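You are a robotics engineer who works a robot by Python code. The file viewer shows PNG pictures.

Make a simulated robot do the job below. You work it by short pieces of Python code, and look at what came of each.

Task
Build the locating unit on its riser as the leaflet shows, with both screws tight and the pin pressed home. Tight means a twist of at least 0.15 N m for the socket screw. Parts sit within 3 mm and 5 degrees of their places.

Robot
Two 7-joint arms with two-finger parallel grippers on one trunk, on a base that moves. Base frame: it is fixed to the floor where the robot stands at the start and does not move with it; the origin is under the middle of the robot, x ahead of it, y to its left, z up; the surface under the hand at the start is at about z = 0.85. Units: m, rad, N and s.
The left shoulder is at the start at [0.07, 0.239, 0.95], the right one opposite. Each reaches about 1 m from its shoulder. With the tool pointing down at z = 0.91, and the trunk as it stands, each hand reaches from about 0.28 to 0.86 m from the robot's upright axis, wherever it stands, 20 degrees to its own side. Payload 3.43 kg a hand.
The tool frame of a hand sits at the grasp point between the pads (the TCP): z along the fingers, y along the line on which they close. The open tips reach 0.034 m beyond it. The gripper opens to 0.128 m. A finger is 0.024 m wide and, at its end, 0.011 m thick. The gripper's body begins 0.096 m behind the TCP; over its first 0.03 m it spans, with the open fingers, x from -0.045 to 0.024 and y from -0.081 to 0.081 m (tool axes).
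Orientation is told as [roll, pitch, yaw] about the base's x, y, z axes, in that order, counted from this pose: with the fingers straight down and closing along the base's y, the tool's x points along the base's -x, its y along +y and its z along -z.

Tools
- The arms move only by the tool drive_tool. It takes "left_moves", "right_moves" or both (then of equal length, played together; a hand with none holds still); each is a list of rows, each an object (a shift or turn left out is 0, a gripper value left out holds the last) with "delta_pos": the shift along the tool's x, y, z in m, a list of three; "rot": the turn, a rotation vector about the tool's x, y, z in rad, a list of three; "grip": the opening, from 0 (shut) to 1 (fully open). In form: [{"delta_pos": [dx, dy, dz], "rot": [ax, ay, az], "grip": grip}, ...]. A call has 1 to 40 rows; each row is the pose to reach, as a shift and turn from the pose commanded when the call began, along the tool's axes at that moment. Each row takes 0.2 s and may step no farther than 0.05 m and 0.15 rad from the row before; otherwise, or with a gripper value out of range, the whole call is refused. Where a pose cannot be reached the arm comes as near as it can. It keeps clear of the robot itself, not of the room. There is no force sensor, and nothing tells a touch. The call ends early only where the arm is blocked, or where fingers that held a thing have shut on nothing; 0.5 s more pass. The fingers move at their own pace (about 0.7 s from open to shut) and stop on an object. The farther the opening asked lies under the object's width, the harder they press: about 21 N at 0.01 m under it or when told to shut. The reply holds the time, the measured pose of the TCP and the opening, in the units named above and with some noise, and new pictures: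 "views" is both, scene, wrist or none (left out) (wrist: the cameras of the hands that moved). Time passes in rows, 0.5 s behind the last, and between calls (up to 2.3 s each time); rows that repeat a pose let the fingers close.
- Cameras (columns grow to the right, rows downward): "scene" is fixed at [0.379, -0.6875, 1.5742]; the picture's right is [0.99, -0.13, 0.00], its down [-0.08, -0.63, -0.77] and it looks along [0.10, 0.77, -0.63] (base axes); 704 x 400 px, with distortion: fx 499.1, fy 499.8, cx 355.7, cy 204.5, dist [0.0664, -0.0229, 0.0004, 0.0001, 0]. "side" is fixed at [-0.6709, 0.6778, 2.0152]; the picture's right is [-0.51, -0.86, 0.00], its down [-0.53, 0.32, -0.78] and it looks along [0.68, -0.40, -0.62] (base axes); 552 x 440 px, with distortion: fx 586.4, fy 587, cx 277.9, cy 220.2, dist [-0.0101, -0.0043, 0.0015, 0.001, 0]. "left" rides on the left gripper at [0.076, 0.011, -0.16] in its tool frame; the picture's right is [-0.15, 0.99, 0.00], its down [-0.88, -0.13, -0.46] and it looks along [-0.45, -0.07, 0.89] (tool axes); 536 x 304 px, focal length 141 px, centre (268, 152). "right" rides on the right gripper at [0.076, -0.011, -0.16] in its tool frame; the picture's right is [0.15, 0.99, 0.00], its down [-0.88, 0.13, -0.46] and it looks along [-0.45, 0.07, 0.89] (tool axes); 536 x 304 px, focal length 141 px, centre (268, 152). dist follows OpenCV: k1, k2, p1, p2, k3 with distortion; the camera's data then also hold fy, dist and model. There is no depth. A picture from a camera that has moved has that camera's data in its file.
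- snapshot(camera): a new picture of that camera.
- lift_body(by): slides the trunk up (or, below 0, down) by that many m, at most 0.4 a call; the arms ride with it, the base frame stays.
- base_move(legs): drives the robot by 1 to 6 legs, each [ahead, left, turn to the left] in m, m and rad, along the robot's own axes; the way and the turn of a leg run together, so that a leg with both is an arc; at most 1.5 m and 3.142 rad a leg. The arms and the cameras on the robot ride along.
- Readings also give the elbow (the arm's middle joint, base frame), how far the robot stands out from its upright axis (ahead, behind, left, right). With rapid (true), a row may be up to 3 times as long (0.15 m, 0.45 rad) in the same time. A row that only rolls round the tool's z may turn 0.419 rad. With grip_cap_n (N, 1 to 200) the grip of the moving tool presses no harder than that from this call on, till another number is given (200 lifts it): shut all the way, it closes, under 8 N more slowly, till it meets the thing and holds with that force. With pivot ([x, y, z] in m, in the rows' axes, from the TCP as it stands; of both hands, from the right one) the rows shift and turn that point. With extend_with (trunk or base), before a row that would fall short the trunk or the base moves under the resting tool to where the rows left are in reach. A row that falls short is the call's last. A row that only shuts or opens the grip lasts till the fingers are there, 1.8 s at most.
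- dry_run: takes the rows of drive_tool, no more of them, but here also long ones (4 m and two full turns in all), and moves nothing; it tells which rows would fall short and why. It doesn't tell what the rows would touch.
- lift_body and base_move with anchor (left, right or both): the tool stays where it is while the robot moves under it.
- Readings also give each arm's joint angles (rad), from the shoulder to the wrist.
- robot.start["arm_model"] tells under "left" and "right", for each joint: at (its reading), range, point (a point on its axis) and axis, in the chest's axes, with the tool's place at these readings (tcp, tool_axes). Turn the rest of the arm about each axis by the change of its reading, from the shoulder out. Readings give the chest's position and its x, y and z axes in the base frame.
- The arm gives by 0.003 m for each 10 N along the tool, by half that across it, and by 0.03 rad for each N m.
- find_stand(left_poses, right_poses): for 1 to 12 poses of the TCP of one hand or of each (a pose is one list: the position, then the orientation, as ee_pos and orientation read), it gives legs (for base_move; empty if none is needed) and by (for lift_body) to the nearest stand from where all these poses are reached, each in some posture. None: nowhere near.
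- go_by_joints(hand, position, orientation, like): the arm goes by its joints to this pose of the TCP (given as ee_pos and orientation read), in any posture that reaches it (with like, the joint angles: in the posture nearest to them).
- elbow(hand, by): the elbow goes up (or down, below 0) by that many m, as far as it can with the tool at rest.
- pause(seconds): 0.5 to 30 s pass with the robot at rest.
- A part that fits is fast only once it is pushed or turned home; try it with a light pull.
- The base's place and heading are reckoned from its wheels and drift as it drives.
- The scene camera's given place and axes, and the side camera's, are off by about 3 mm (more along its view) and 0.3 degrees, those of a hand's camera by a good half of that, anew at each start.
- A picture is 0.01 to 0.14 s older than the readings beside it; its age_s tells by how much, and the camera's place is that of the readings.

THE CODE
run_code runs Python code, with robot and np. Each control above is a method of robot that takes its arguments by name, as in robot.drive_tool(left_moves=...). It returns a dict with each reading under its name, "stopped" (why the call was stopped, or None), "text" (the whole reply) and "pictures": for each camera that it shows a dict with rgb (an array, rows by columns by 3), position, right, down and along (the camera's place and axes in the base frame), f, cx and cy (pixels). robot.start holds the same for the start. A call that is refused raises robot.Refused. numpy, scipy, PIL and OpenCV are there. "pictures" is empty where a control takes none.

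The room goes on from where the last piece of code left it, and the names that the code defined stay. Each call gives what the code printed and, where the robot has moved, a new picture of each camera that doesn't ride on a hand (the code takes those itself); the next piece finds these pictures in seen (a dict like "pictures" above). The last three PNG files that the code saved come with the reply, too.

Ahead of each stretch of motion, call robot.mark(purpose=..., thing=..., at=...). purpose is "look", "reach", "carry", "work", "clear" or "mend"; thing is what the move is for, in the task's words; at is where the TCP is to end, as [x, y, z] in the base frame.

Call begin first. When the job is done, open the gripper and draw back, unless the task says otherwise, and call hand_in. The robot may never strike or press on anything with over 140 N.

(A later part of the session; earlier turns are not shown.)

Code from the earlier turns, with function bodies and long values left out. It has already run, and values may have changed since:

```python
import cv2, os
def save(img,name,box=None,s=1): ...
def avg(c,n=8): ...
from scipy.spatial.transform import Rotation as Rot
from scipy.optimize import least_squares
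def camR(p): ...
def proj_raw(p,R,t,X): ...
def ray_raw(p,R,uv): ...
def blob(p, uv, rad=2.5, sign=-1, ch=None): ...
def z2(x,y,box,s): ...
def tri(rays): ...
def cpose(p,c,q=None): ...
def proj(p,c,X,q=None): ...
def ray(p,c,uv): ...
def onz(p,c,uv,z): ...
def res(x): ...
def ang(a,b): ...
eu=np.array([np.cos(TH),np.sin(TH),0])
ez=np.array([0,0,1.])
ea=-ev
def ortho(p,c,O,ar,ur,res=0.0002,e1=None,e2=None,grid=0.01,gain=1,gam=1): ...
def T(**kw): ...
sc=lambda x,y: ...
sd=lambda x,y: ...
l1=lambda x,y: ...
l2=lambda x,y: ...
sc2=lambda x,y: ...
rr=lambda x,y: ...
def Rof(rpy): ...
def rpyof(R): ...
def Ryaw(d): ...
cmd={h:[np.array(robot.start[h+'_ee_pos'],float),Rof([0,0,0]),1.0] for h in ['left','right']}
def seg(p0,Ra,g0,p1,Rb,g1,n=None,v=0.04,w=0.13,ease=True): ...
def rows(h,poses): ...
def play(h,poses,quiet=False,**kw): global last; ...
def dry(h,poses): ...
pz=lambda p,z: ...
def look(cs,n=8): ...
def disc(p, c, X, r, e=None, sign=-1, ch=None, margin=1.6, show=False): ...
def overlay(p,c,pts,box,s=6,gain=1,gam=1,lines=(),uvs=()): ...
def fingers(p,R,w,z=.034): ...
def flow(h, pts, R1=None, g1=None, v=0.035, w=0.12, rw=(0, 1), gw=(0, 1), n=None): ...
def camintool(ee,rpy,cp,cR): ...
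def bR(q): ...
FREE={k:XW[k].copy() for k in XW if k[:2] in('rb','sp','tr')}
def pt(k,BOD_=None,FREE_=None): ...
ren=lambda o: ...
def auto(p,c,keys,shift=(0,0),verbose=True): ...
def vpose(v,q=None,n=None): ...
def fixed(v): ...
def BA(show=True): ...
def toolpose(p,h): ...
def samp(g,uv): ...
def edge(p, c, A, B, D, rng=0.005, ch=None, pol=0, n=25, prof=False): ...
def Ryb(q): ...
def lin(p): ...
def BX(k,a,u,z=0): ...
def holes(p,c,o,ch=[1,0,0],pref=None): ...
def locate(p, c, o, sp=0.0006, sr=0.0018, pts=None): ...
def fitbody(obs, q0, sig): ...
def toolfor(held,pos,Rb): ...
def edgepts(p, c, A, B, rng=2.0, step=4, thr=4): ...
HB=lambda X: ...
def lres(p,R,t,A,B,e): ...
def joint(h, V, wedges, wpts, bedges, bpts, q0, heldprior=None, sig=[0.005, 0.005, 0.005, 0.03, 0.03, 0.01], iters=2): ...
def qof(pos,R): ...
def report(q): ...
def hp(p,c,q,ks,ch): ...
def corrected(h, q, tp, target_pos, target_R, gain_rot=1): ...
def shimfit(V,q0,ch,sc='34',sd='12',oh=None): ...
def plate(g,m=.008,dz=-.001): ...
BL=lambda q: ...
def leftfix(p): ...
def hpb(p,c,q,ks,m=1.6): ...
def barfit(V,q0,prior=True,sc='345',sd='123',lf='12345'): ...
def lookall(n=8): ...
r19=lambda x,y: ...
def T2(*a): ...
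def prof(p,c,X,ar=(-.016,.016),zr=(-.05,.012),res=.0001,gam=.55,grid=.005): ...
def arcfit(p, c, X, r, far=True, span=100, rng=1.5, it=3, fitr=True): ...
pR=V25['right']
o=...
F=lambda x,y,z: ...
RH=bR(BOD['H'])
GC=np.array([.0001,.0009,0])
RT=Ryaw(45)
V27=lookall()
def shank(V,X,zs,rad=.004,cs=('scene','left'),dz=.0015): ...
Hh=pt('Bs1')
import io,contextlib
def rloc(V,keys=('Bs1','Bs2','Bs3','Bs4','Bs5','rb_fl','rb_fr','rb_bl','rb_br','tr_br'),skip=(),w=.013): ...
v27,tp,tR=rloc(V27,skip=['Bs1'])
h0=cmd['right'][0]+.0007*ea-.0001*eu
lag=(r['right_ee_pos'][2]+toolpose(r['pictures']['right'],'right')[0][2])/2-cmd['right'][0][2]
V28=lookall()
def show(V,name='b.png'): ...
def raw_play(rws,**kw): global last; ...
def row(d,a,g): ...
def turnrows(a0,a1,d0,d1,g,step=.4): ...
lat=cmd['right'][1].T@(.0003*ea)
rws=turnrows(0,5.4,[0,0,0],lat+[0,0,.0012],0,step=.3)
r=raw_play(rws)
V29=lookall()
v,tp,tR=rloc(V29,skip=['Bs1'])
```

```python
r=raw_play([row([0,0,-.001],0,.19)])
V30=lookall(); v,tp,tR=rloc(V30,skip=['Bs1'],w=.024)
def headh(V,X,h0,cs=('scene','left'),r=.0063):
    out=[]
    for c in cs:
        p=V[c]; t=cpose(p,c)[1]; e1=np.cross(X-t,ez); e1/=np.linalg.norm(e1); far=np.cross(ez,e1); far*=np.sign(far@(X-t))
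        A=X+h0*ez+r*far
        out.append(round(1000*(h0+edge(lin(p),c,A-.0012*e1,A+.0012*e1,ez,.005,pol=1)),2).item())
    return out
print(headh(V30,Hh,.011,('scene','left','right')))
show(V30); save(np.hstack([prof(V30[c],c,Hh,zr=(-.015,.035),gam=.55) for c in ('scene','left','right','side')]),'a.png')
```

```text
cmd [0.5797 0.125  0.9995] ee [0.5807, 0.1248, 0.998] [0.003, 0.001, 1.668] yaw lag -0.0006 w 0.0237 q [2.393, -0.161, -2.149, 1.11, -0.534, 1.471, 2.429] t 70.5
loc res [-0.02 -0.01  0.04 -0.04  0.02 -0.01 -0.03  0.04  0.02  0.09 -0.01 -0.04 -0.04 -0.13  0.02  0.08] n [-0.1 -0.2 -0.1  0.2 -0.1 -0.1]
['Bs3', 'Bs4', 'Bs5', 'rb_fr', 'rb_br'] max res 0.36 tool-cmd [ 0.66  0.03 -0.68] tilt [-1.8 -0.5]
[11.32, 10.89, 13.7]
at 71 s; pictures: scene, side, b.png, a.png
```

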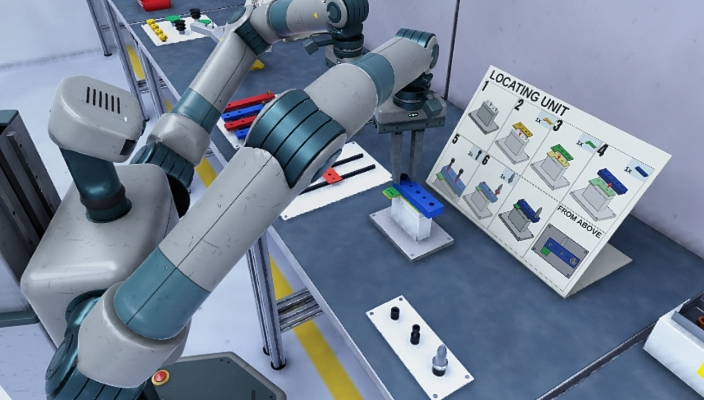

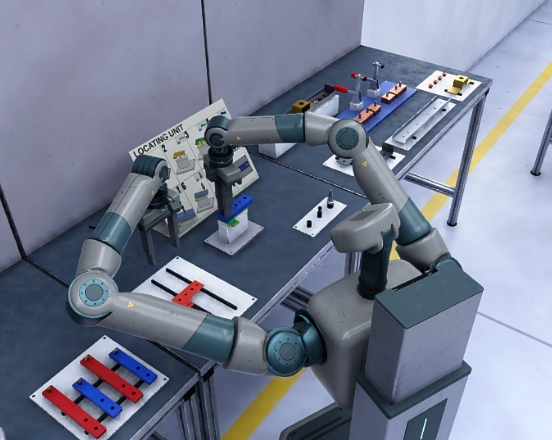

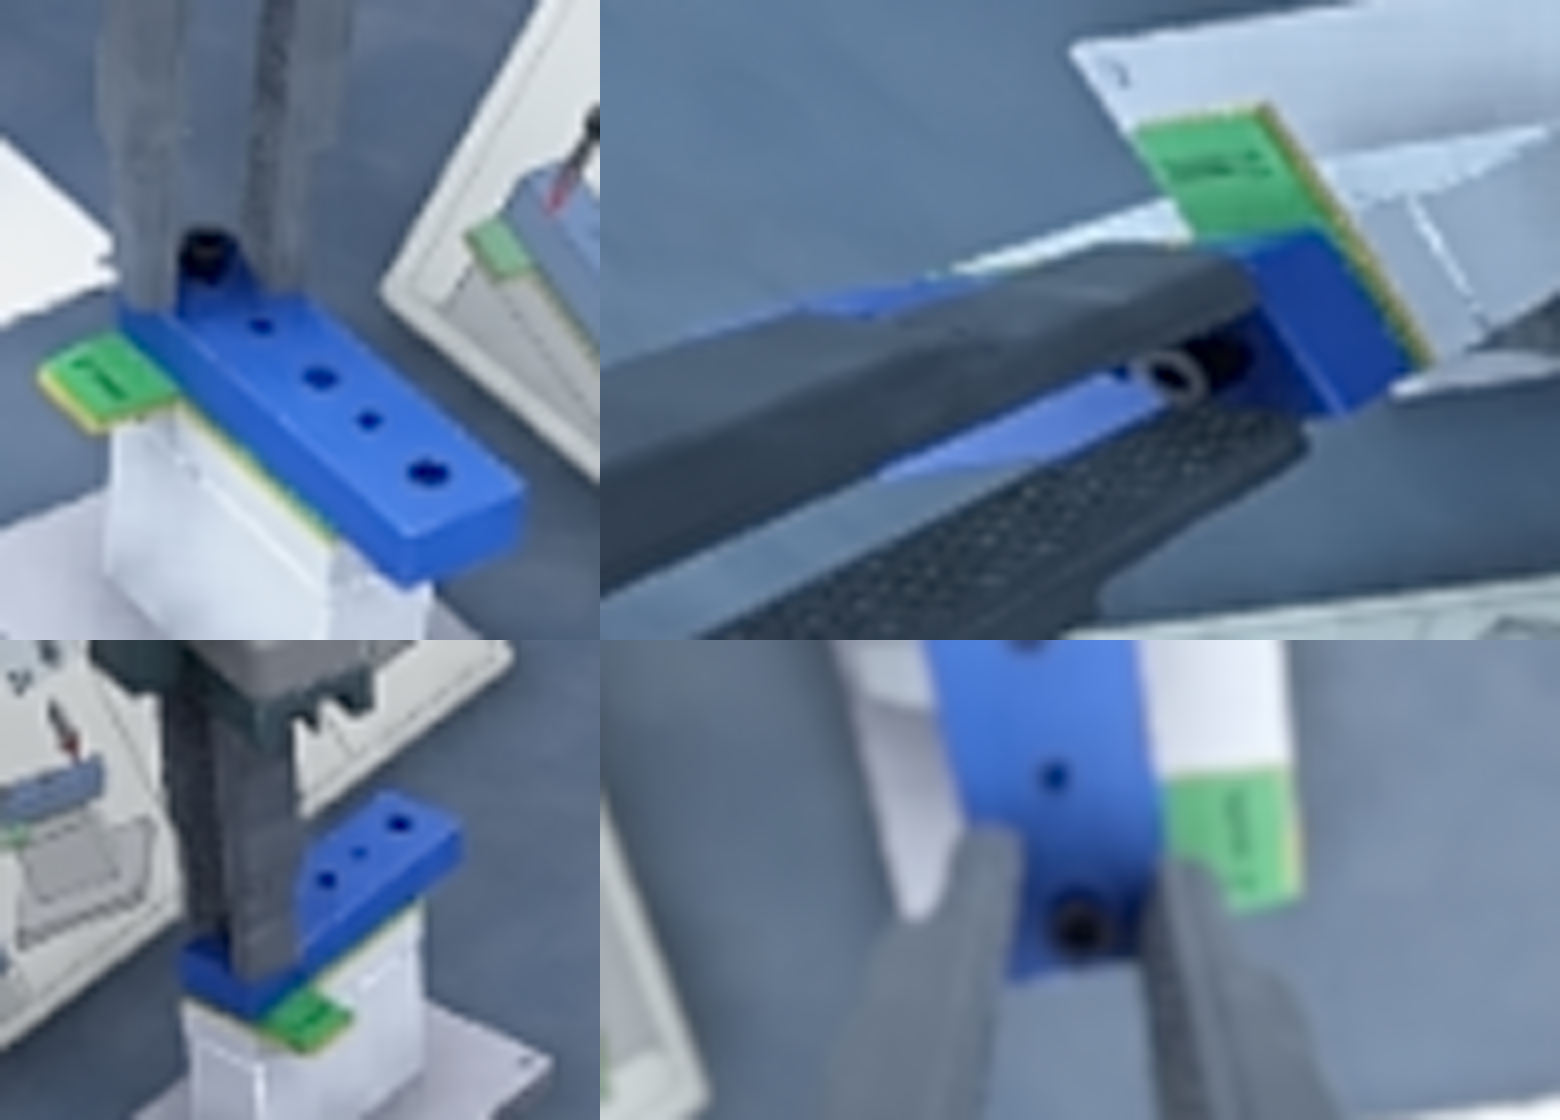

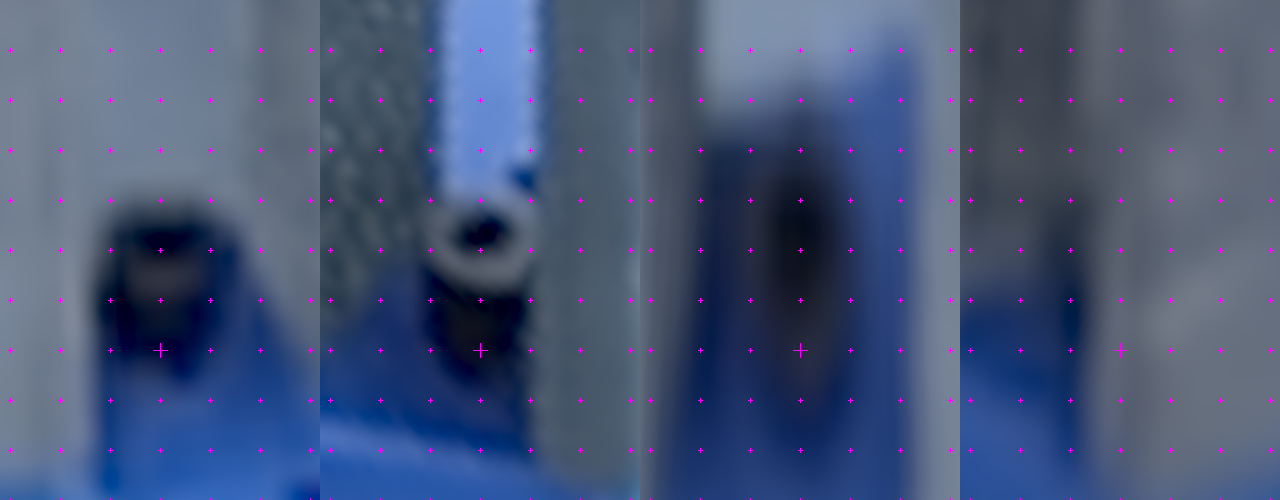

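```python
def sockh(V,X,h0):
    p=V['left']; uv,rad=disc(p,'left',X+h0*ez,.0033,ch=[1,1,0],margin=1.0)
    hs=np.linspace(0,.02,401); d=np.linalg.norm(proj(p,'left',X+hs[:,None]*ez)-uv,axis=1); return round(hs[d.argmin()]*1000,2).item(),round(d.min(),2).item()
print(sockh(V30,Hh,.012))
def cycle(up,down,ang=5.35,lat=(0,0,0),step=.41):
    lat=cmd['right'][1].T@np.array(lat,float); a=lat+[0,0,-up]; b=a+[0,0,down]
    rws=turnrows(0,-ang,[0,0,0],a,.19,step)+[row(a,-ang,.13),row(a,-ang,0)]+turnrows(-ang,0,a,b,0,step)+[row(b,0,0),row(b,0,.19)]
    t=robot.dry_run(right_moves=rws)['text'] if False else ''
    return raw_play(rws)
try:
    print(robot.dry_run(right_moves=turnrows(0,-5.35,[0,0,0],[0,0,-.0018],.19,.41))['text'])
except Exception as e: print(e)
r=cycle(.0018,.0011,lat=(-.0003,0,0))
V31=lookall(); v,tp,tR=rloc(V31,skip=['Bs1'],w=.024); print('tips',(tp+tR@(GC+[0,0,.034])-Hh)@RH*1000)
print(sockh(V31,Hh,.011),headh(V31,Hh,.010))
save(np.hstack([prof(V[c],c,Hh,zr=(-.015,.035),gam=.55) for c in ('scene','left') for V in (V30,V31)]),'a.png')
```

```text
(11.55, 0.04)
every row is in reach
cmd [0.5794 0.125  1.0002] ee [0.5799, 0.1243, 0.9992] [0.003, 0.001, 1.67] yaw lag 0.0014 w 0.0237 q [2.433, -0.19, -2.234, 1.11, -0.442, 1.443, 2.372] t 78.7
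loc res [ 0.   -0.   -0.01  0.03  0.01  0.01  0.05 -0.05 -0.04  0.12  0.03 -0.13 -0.07 -0.09  0.02  0.09] n [-0.2 -0.   0.1  0.   0.2 -0. ]
['Bs3', 'Bs4', 'Bs5', 'rb_br'] max res 0.18 tool-cmd [0.54 0.08 0.62] tilt [-2.8 -6.9]
tips [ 1.0158 -0.9099  2.301 ]
(10.4, 0.05) [10.95, 10.01]
at 79 s; pictures: scene, side, a.png
```

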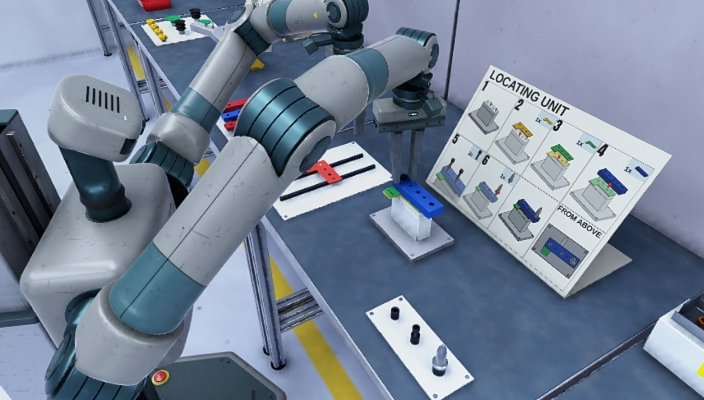

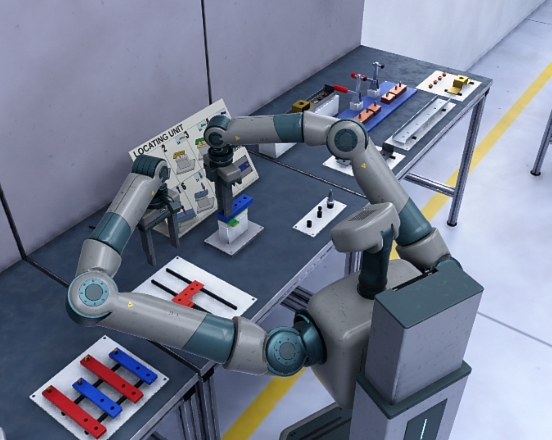

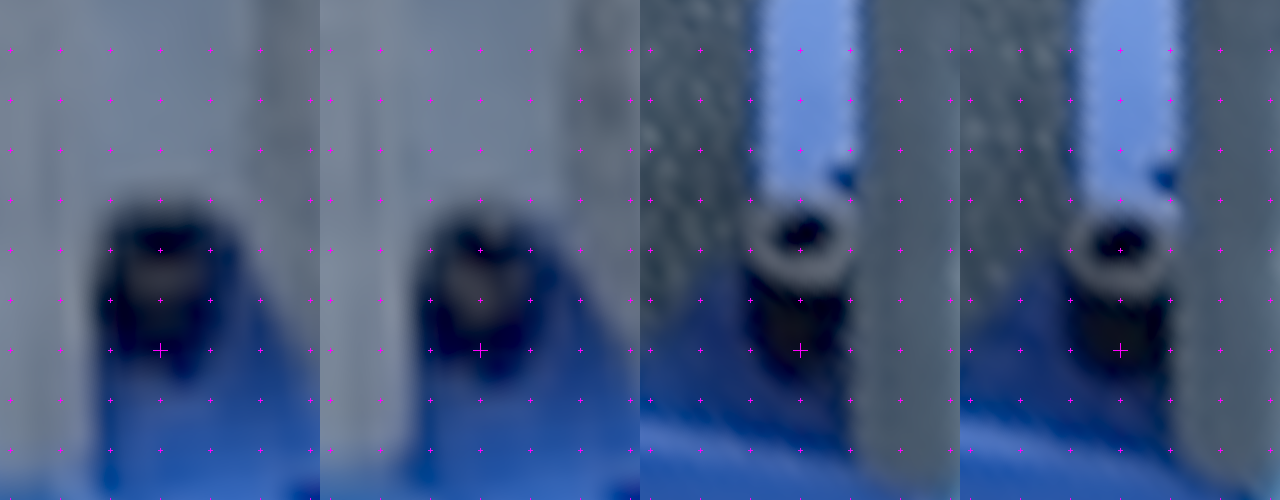

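```python
def check(X,h0,skip):
    buf=io.StringIO()
    with contextlib.redirect_stdout(buf): V=lookall(10)
    v,tp,tR=rloc(V,skip=skip,w=.024); print('tips',(tp+tR@(GC+[0,0,.034])-X)@RH*1000,'socket',sockh(V,X,h0),headh(V,X,h0-.0005)); return V
r=cycle(.0011,.0011,lat=-.0004*ea+.0003*eu); V32=check(Hh,.0093,['Bs1'])
r=cycle(.0009,.0011); V33=check(Hh,.0083,['Bs1'])
save(np.hstack([prof(V['left'],'left',Hh,zr=(-.015,.035),gam=.55) for V in (V30,V31,V32,V33)]),'a.png')
```

```text
cmd [0.5795 0.1255 1.0002] ee [0.5797, 0.1246, 0.9997] [0.002, -0.001, 1.67] yaw lag 0.0014 w 0.0245 q [2.438, -0.192, -2.241, 1.108, -0.433, 1.442, 2.367] t 86.4
['Bs3', 'Bs4', 'Bs5', 'rb_br'] max res 0.17 tool-cmd [ 0.17 -0.28  1.27] tilt [-2.6 -3.7]
tips [ 0.705  -1.0533  2.944 ] socket (9.5, 0.25) [9.04, 8.93]
cmd [0.5795 0.1255 1.    ] ee [0.58, 0.1268, 1.0007] [0.003, -0.001, 1.668] yaw lag -0.0006 w 0.0238 q [2.436, -0.194, -2.241, 1.105, -0.431, 1.443, 2.368] t 94.2
['Bs2', 'Bs3', 'Bs4', 'Bs5', 'rb_br'] max res 0.37 tool-cmd [ 0.38  0.89 -0.33] tilt [ 0.4 -3.1]
tips [-0.2671 -0.2886  1.1467] socket (8.55, 0.03) [8.67, 7.84]
at 94 s; pictures: scene, side, a.png
```

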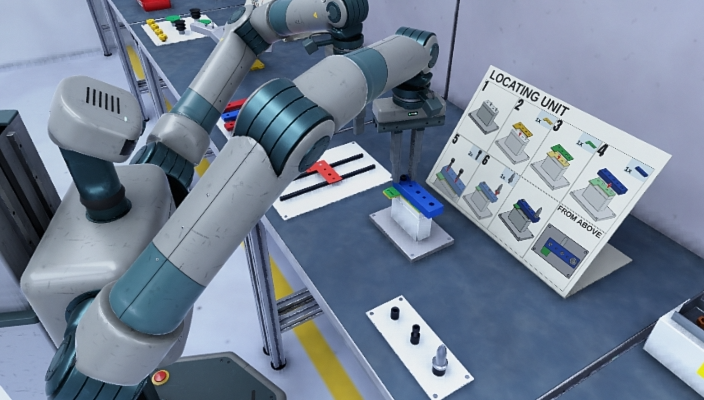

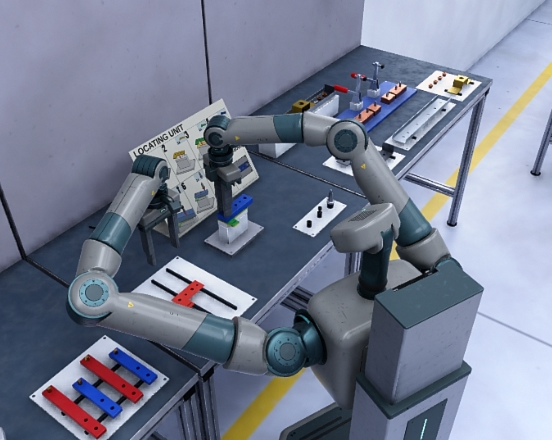

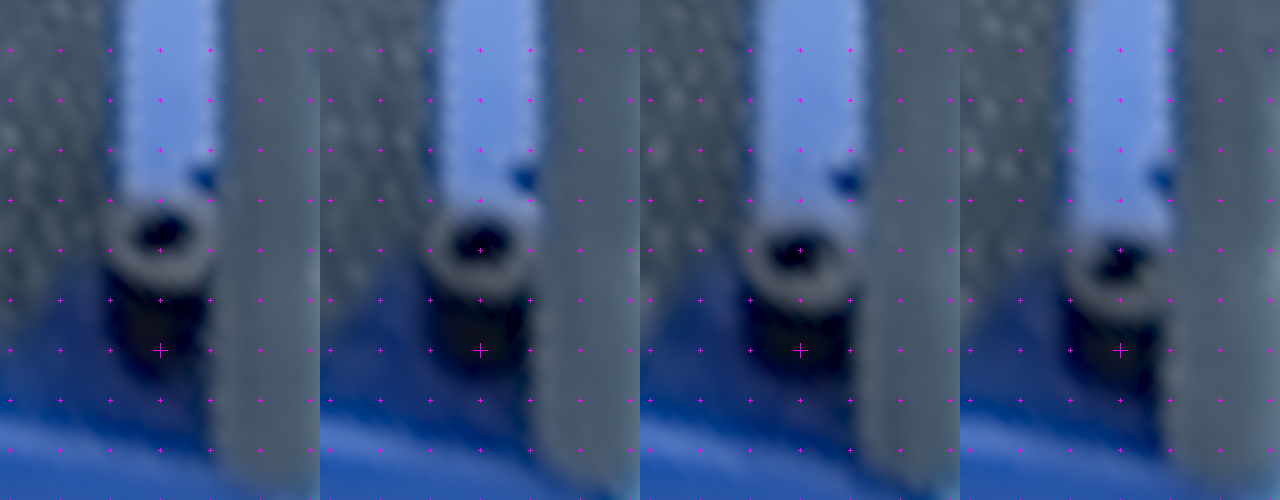

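```python
def cycle2(up,down,ang=5.35,lat=(0,0,0),step=.3):
    lat=cmd['right'][1].T@np.array(lat,float); a=lat+[0,0,-up]; b=a+[0,0,down]
    return raw_play(turnrows(0,-ang,[0,0,0],a,.19,.41)+[row(a,-ang,.13),row(a,-ang,0)]+turnrows(-ang,0,a,b,0,step))
r=cycle2(.0005,.0005)
V34=look(['right','left','scene'],12)
print([ (L) for L in [rpyof(toolpose(V['right_raw'] if 'right_raw' in V else V['right'],'right')[1])[2] for V in (V29,V30,V31,V32,V33,V34)]])
def relrot(pa,pb):
    # small camera motion between two pictures of the right camera, from the bench picture; returns rotation (world) and shift
    ga=pa['rgb'].mean(2).astype(np.float32); gb=pb['rgb'].mean(2).astype(np.float32); gb*=ga[:150].mean()/gb[:150].mean()
    m=np.zeros(ga.shape,np.uint8); m[6:165,6:530]=1; m[112:,215:335]=0
    A=cv2.goodFeaturesToTrack(ga,150,.01,6,mask=m,blockSize=5)
    B,st,er=cv2.calcOpticalFlowPyrLK(np.clip(ga,0,255).astype(np.uint8),np.clip(gb,0,255).astype(np.uint8),A,None,winSize=(11,11),maxLevel=1,criteria=(3,50,.001))
    A=A[st[:,0]==1,0];B=B[st[:,0]==1,0]; X=np.array([onz(pa,'right',u,.87) for u in A]); R,t=cpose(pa,'right')
    f=lambda n:np.r_[((proj_raw(pa,Rot.from_rotvec(n[:3]).as_matrix()@R,t+n[3:],X)-.5-B)/.08).ravel(),n[3:]/.002]
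    s=least_squares(f,np.zeros(6),loss='cauchy',x_scale=.001); return np.round(s.x*1000,2),len(A)
for nm,a,b in [('29-30',V29,V30),('30-31',V30,V31),('31-32',V31,V32),('32-33',V32,V33),('33-34',V33,V34)]: print(nm,relrot(a['right'],b['right']))
```

```text
cmd [0.5795 0.1255 1.    ] ee [0.5791, 0.1229, 1.0002] [0.003, -0.001, 1.67] yaw lag 0.0014 w 0.0118 q [2.391, -0.161, -2.143, 1.107, -0.536, 1.473, 2.429] t 102.3
[np.float64(1.6669826752502854), np.float64(1.6636607909520733), np.float64(1.6682004867584113), np.float64(1.668578801157119), np.float64(1.665180330444555), np.float64(1.6674194759239267)]
29-30 (array([-3.67,  2.54, -5.46,  0.63, -0.1 , -1.06]), 124)
30-31 (array([ 0.71, -2.51,  2.71, -0.87, -0.38,  1.02]), 128)
31-32 (array([ 2.1 , -1.86,  0.09, -0.67, -0.12,  0.47]), 129)
32-33 (array([ 1.18,  1.68,  0.36,  0.79,  0.96, -0.52]), 129)
33-34 (array([-1.31,  0.08, -0.31, -0.1 , -0.52, -0.16]), 129)
at 102 s; pictures: scene, side
```

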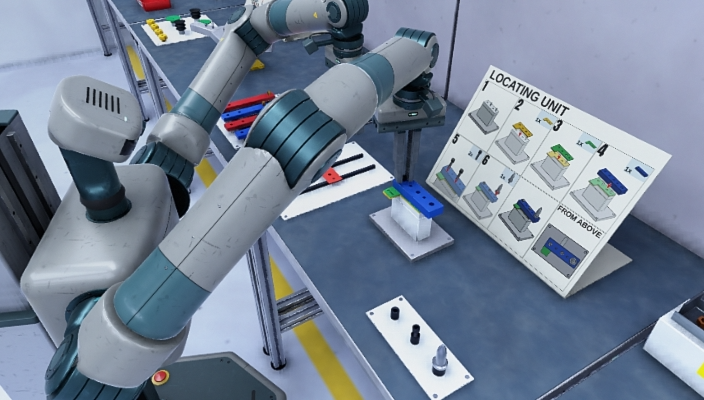

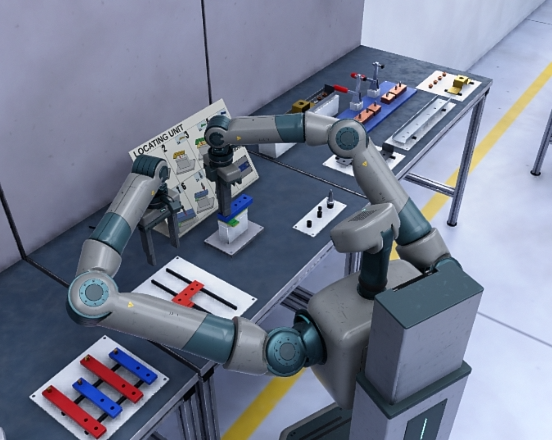

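```python
r=raw_play([row([0,0,0],0,.19)])
V35=check(Hh,.0078,['Bs1']); print(relrot(V34['right'],V35['right']))
save(np.vstack([np.hstack([prof(V[c],c,Hh,zr=(-.015,.025),gam=.55) for V in (V30,V31,V32,V33,V35)]) for c in ('left','scene')]),'a.png')
```

```text
cmd [0.5795 0.1255 1.    ] ee [0.5792, 0.1233, 1.0003] [0.005, -0.001, 1.67] yaw lag 0.0014 w 0.0236 q [2.391, -0.162, -2.145, 1.105, -0.534, 1.477, 2.428] t 102.8
['Bs2', 'Bs3', 'Bs4', 'Bs5', 'rb_br'] max res 0.44 tool-cmd [ 0.48  0.31 -0.24] tilt [-2.7 -4.6]
tips [ 0.317  -0.5476  1.2398] socket (7.4, 0.26) [7.06, 7.01]
(array([0.01, 0.88, 0.5 , 0.19, 0.18, 0.25]), 128)
at 103 s; pictures: scene, side, a.png
```

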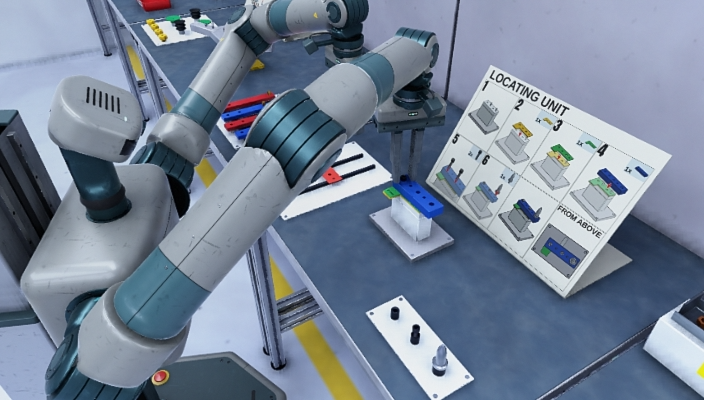

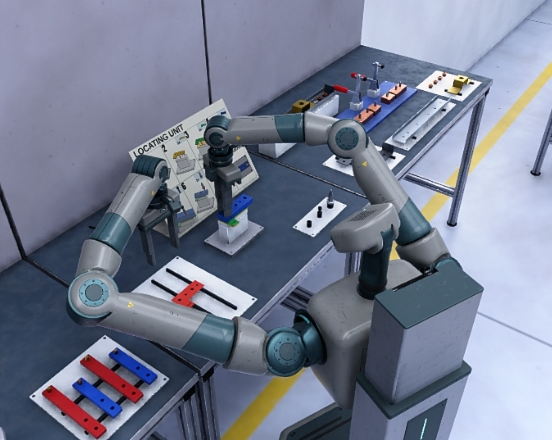

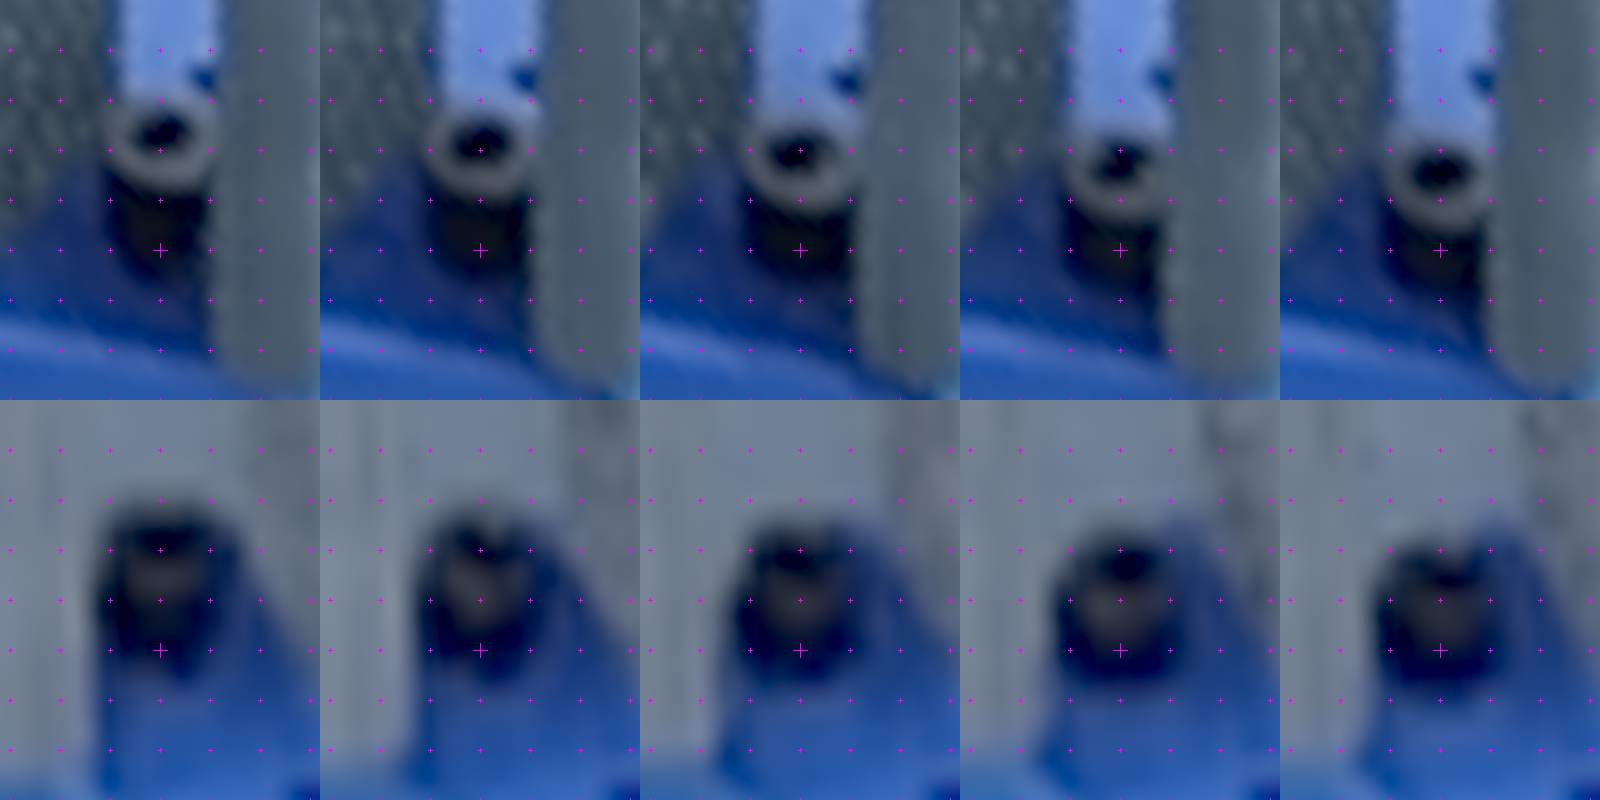

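```python
r=cycle2(.0003,.0005)
V36=look(['right','left','scene'],12)
r=raw_play([row([0,0,0],0,.19)])
V37=check(Hh,.0072,['Bs1']); print(relrot(V35['right'],V36['right']),relrot(V36['right'],V37['right']))
save(np.vstack([np.hstack([prof(V[c],c,Hh,zr=(-.015,.025),gam=.55) for V in (V31,V32,V33,V35,V37)]) for c in ('left','scene')]),'a.png')
```

```text
cmd [0.5795 0.1255 0.9998] ee [0.5792, 0.1233, 0.9999] [0.008, -0.002, 1.669] yaw lag 0.0004 w 0.0119 q [2.398, -0.168, -2.162, 1.107, -0.517, 1.47, 2.417] t 111.3
cmd [0.5795 0.1255 0.9998] ee [0.5796, 0.1243, 0.9993] [0.001, 0.002, 1.667] yaw lag -0.0016 w 0.0247 q [2.402, -0.168, -2.162, 1.112, -0.52, 1.463, 2.421] t 111.8
['Bs3', 'Bs4', 'Bs5', 'rb_br'] max res 0.16 tool-cmd [0.19 0.59 0.61] tilt [ 1.6 -5.8]
tips [ 0.0312 -0.5803  1.8815] socket (7.55, 0.15) [7.12, 6.94]
(array([-0.23,  2.77,  2.21,  0.7 ,  0.12, -0.43]), 127) (array([-3.49, -6.61, -0.6 , -1.15,  0.92, -0.3 ]), 130)
at 112 s; pictures: scene, side, a.png
```

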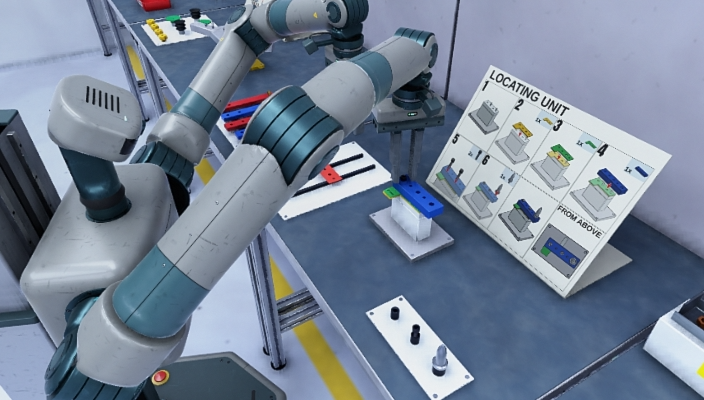

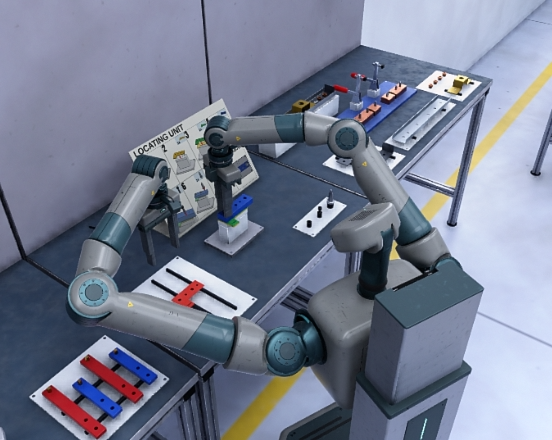

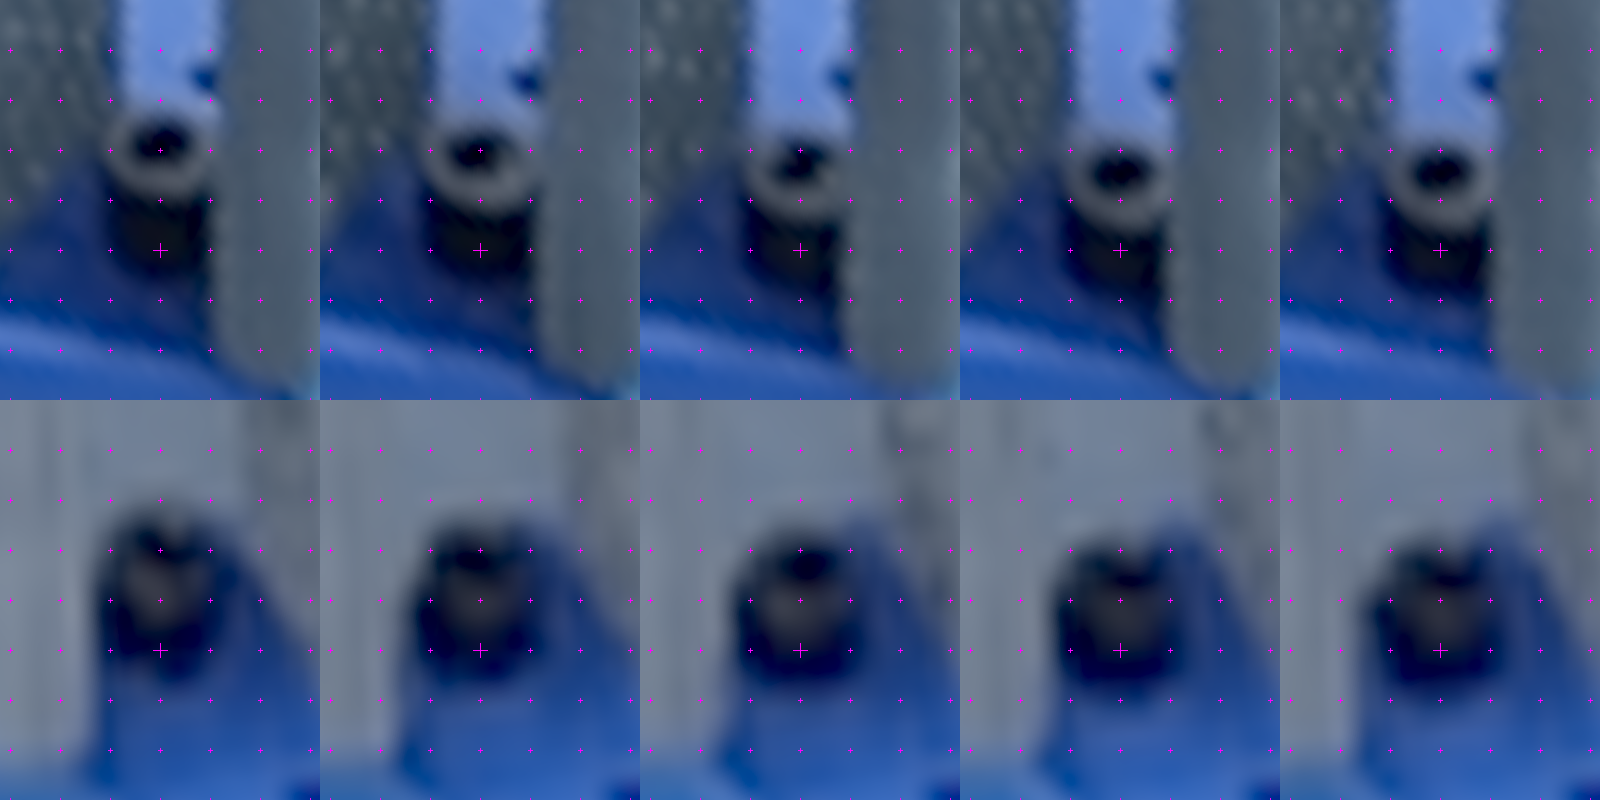

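```python
def flowroll(pts,ang,g1=None,n=16,rw=(0,1),gw=(0,1)):
    p,R,g=cmd['right']; ps=flow('right',pts,None,g1,n=n,gw=gw)
    k0=int(round(rw[0]*n)); w=np.ones(n-k0); w[0]=w[-1]=.5; t=np.r_[np.zeros(k0),np.cumsum(w)/w.sum()]
    return [row(R.T@(q-p),ang*x,gg) for (q,Q,gg),x in zip(ps,t)]
c0=cmd['right'][0].copy(); S2=FREE['S2']; tgt=pz(S2+[.0004,0,0],.932)
ang=-(5.4-np.radians(21.5))
rws=flowroll([pz(c0,1.016),pz(c0+(tgt-c0)*.3,1.022),pz(c0+(tgt-c0)*.85,.98),tgt],ang,.22,n=16)
print(robot.dry_run(right_moves=rws)['text'],[np.round(x['delta_pos'],4) for x in rws[:3]])
robot.mark(purpose='reach',thing='second socket screw',at=pz(tgt,.914).tolist())
r=raw_play(rws)
V38=look(['right','side','scene']); pR=V38['right']
o={k:disc(pR,'right',FREE[k],.0035,margin=2)[0] for k in ('sp_fl','sp_fr')}
o['PN']=blob(pR,proj(pR,'right',FREE['PN'])[0],2.2,sign=1); o['S2']=proj(pR,'right',arcfit(pR,'right',S2,.0063,span=85)[0])[0]
v38=locate(pR,'right',o); p38=fixed(v38); tp,tR=toolpose(p38,'right')
print('tool-cmd',(tp-cmd['right'][0])*1000,rpyof(tR),'screw in tool',tR.T@(onz(p38,'right',o['S2'],S2[2])-tp)-GC)
save(overlay(p38,'right',list(FREE.values()),(170,70,370,180),7,gam=.8,lines=[plate('sp')],uvs=o.values()),'a.png')
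```

```text
every row is in reach [array([ 0.    ,  0.    , -0.0095]), array([ 0.0072,  0.0016, -0.0187]), array([ 0.0257,  0.0057, -0.0205])]
Traceback (most recent call last):
  File "code52", line 11, in <module>
    r=raw_play(rws)
  File "code45", line 4, in raw_play
    r=robot.drive_tool(right_moves=rws,views='wrist',**kw); last=r
Refused: row 1 steps farther than a row can; nothing moved
at 112 s; pictures: scene, side
```

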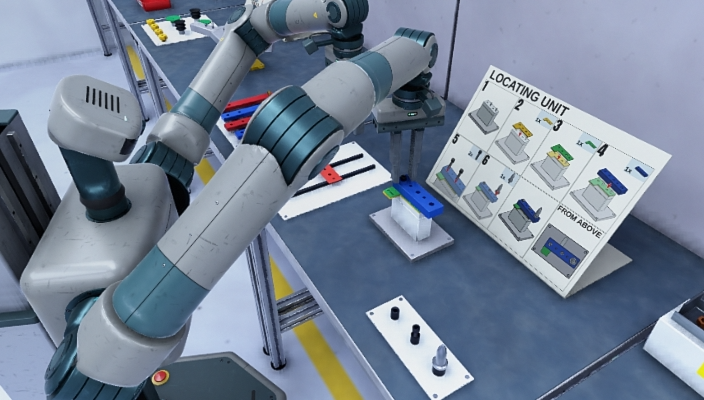

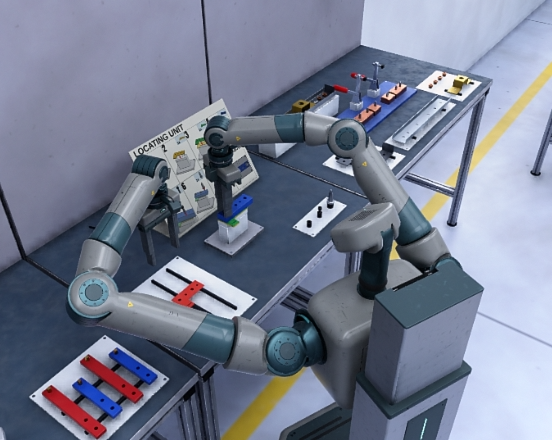

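```python
ang=-(5.4-np.radians(111.5))
rws=flowroll([pz(c0,1.016),pz(c0+(tgt-c0)*.3,1.022),pz(c0+(tgt-c0)*.85,.98),tgt],ang,.22,n=25)
t=robot.dry_run(right_moves=rws)['text']; print(t); assert 'every' in t
r=raw_play(rws)
V38=look(['right','side','scene']); pR=V38['right']
o={'PN':blob(pR,proj(pR,'right',FREE['PN'])[0],2.2,sign=1),'S2':proj(pR,'right',arcfit(pR,'right',S2,.0063,span=85)[0])[0]}
tp,tR=toolpose(pR,'right')
print('tool-cmd',(tp-cmd['right'][0])*1000,rpyof(tR),'screw in tool',tR.T@(onz(pR,'right',o['S2'],S2[2])-tp)-GC)
save(overlay(pR,'right',list(FREE.values()),(170,30,370,190),7,gam=.8,lines=[plate('sp')],uvs=o.values()),'a.png')
```

```text
every row is in reach
cmd [ 0.5417 -0.1866  0.932 ] ee [0.5416, -0.1866, 0.9325] [-0.005, 0.001, -1.158] yaw lag 0.0026 w 0.028 q [2.026, 0.681, -1.592, 1.84, -1.154, 1.728, -0.792] t 117.5
tool-cmd [-0.0933 -0.5811  0.541 ] [-0.0024  0.0044 -1.1615] screw in tool [ 0.0005 -0.0001  0.0416]
at 118 s; pictures: scene, side, a.png
```

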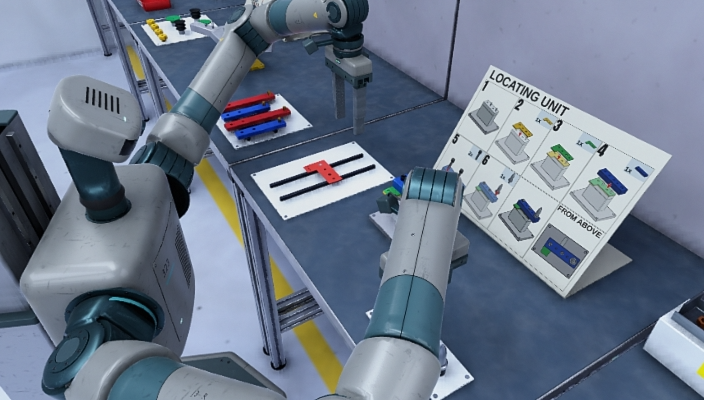

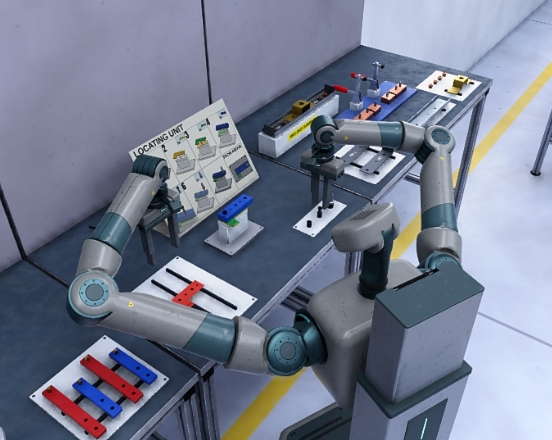

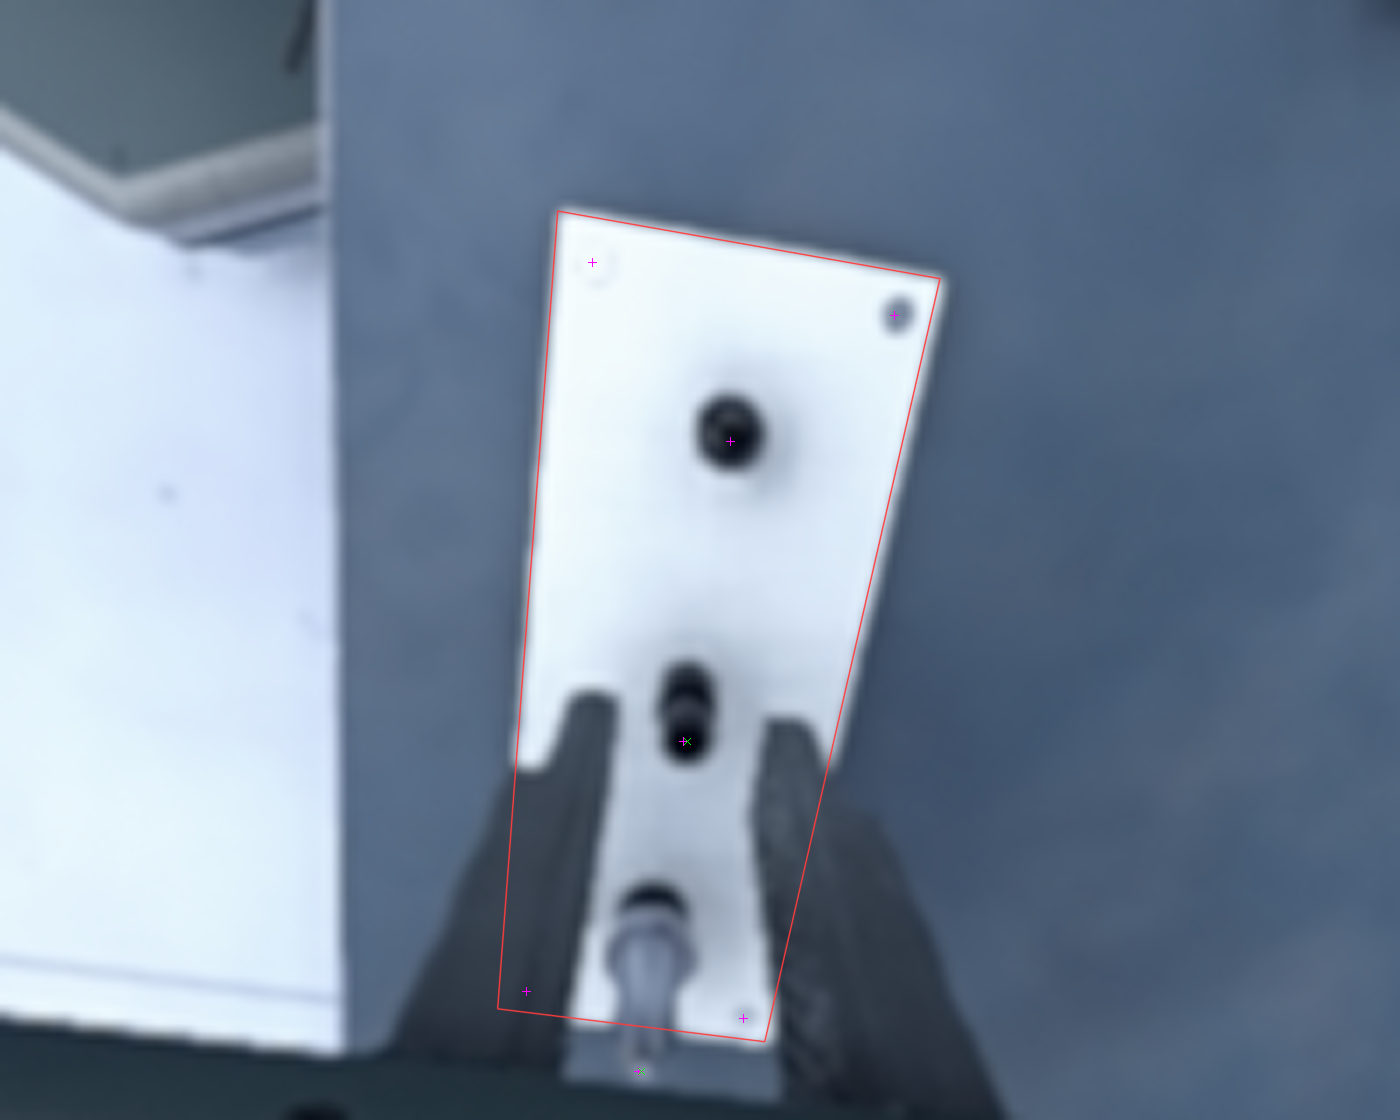

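```python
Rn=cmd['right'][1]; g=cmd['right'][0]+Rn@np.array([.0004,-.0001,.0175])
r=play('right',[(g+[0,0,.012],Rn,.22),(g+[0,0,.004],Rn,.19),(g,Rn,.16),(g,Rn,.10),(g,Rn,0)])
assert .0105<r['right_grip_width']<.0135
H3=pt('Bs3')
robot.mark(purpose='carry',thing='second socket screw',at=pz(H3,1.002).tolist())
hov=pz(H3+.0005*ea,.9645+.007+.038+.0242)
path=[(g+[0,0,.003],Rn,0)]+flow('right',[pz(g,.942),pz(g+(hov-g)*.1,.985),pz(g+(hov-g)*.5,hov[2]+.008),hov],RT,v=.032,w=.145,rw=(.09,1))
t=dry('right',path)['text']; assert 'every' in t
r=play('right',path); print(r['text'].split('\n')[11])
V39=lookall(); v,tp,tR=rloc(V39,skip=['Bs3'])
for z in (.028,.062): print('axis',(tp+tR@(GC+[0,0,z])-H3)@RH*1000)
sh=shank(V39,H3,{'scene':[.011,.014,.017],'left':[.009,.012,.015,.018],'right':[.01,.015]},cs=('scene','left','right'))
save(np.hstack([prof(V39[c],c,H3,zr=(-.01,.055),gam=.7) for c in ('scene','left','right','side')]),'a.png'); show(V39)
```

```text
cmd [ 0.5414 -0.1862  0.9145] [ 0.      0.     -1.1606] | ee [0.5418, -0.1866, 0.9169] [-0.009, 0.002, -1.16] w 0.0122 q [2.002, 0.684, -1.599, 1.862, -1.175, 1.709, -0.78] t 119.4
every row is in reach
cmd [0.5996 0.0797 1.0337] [0.     0.     0.7854] | ee [0.5996, 0.0792, 1.0334] [0.002, 0.003, 0.784] w 0.0122 q [2.091, -0.01, -1.508, 1.061, -1.127, 1.857, -2.773] t 124.2
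right joints allow a turn about the tool's z of: [6.283, -0.175]
loc res [-0.02 -0.04 -0.03  0.01  0.03  0.03  0.05 -0.03 -0.02  0.09  0.02 -0.04 -0.04 -0.05  0.02  0.03] n [-0.2 -0.   0.  -0.1  0.1  0.1]
['Bs5', 'rb_fl', 'rb_fr'] max res 0.13 tool-cmd [0.93 0.36 0.52] tilt [-6.6  0.1]
axis [-0.3398  0.4075 41.7039]
axis [-0.4335  0.2039  7.7047]
scene 0.011 off -0.68 dia 8.43 dir(a,u) [0.64 0.77]
scene 0.014 off -1.08 dia 9.24 dir(a,u) [0.64 0.77]
scene 0.017 off -1.07 dia 8.48 dir(a,u) [0.64 0.77]
left 0.009 off 0.50 dia 8.05 dir(a,u) [ 0.21 -0.98]
left 0.012 off 1.29 dia 9.79 dir(a,u) [ 0.21 -0.98]
left 0.015 off 0.40 dia 8.11 dir(a,u) [ 0.21 -0.98]
left 0.018 off 0.33 dia 7.95 dir(a,u) [ 0.21 -0.98]
right 0.01 off -0.17 dia 8.54 dir(a,u) [0.86 0.51]
right 0.015 off 0.06 dia 8.58 dir(a,u) [0.86 0.51]
at 124 s; pictures: scene, side, a.png, b.png
```

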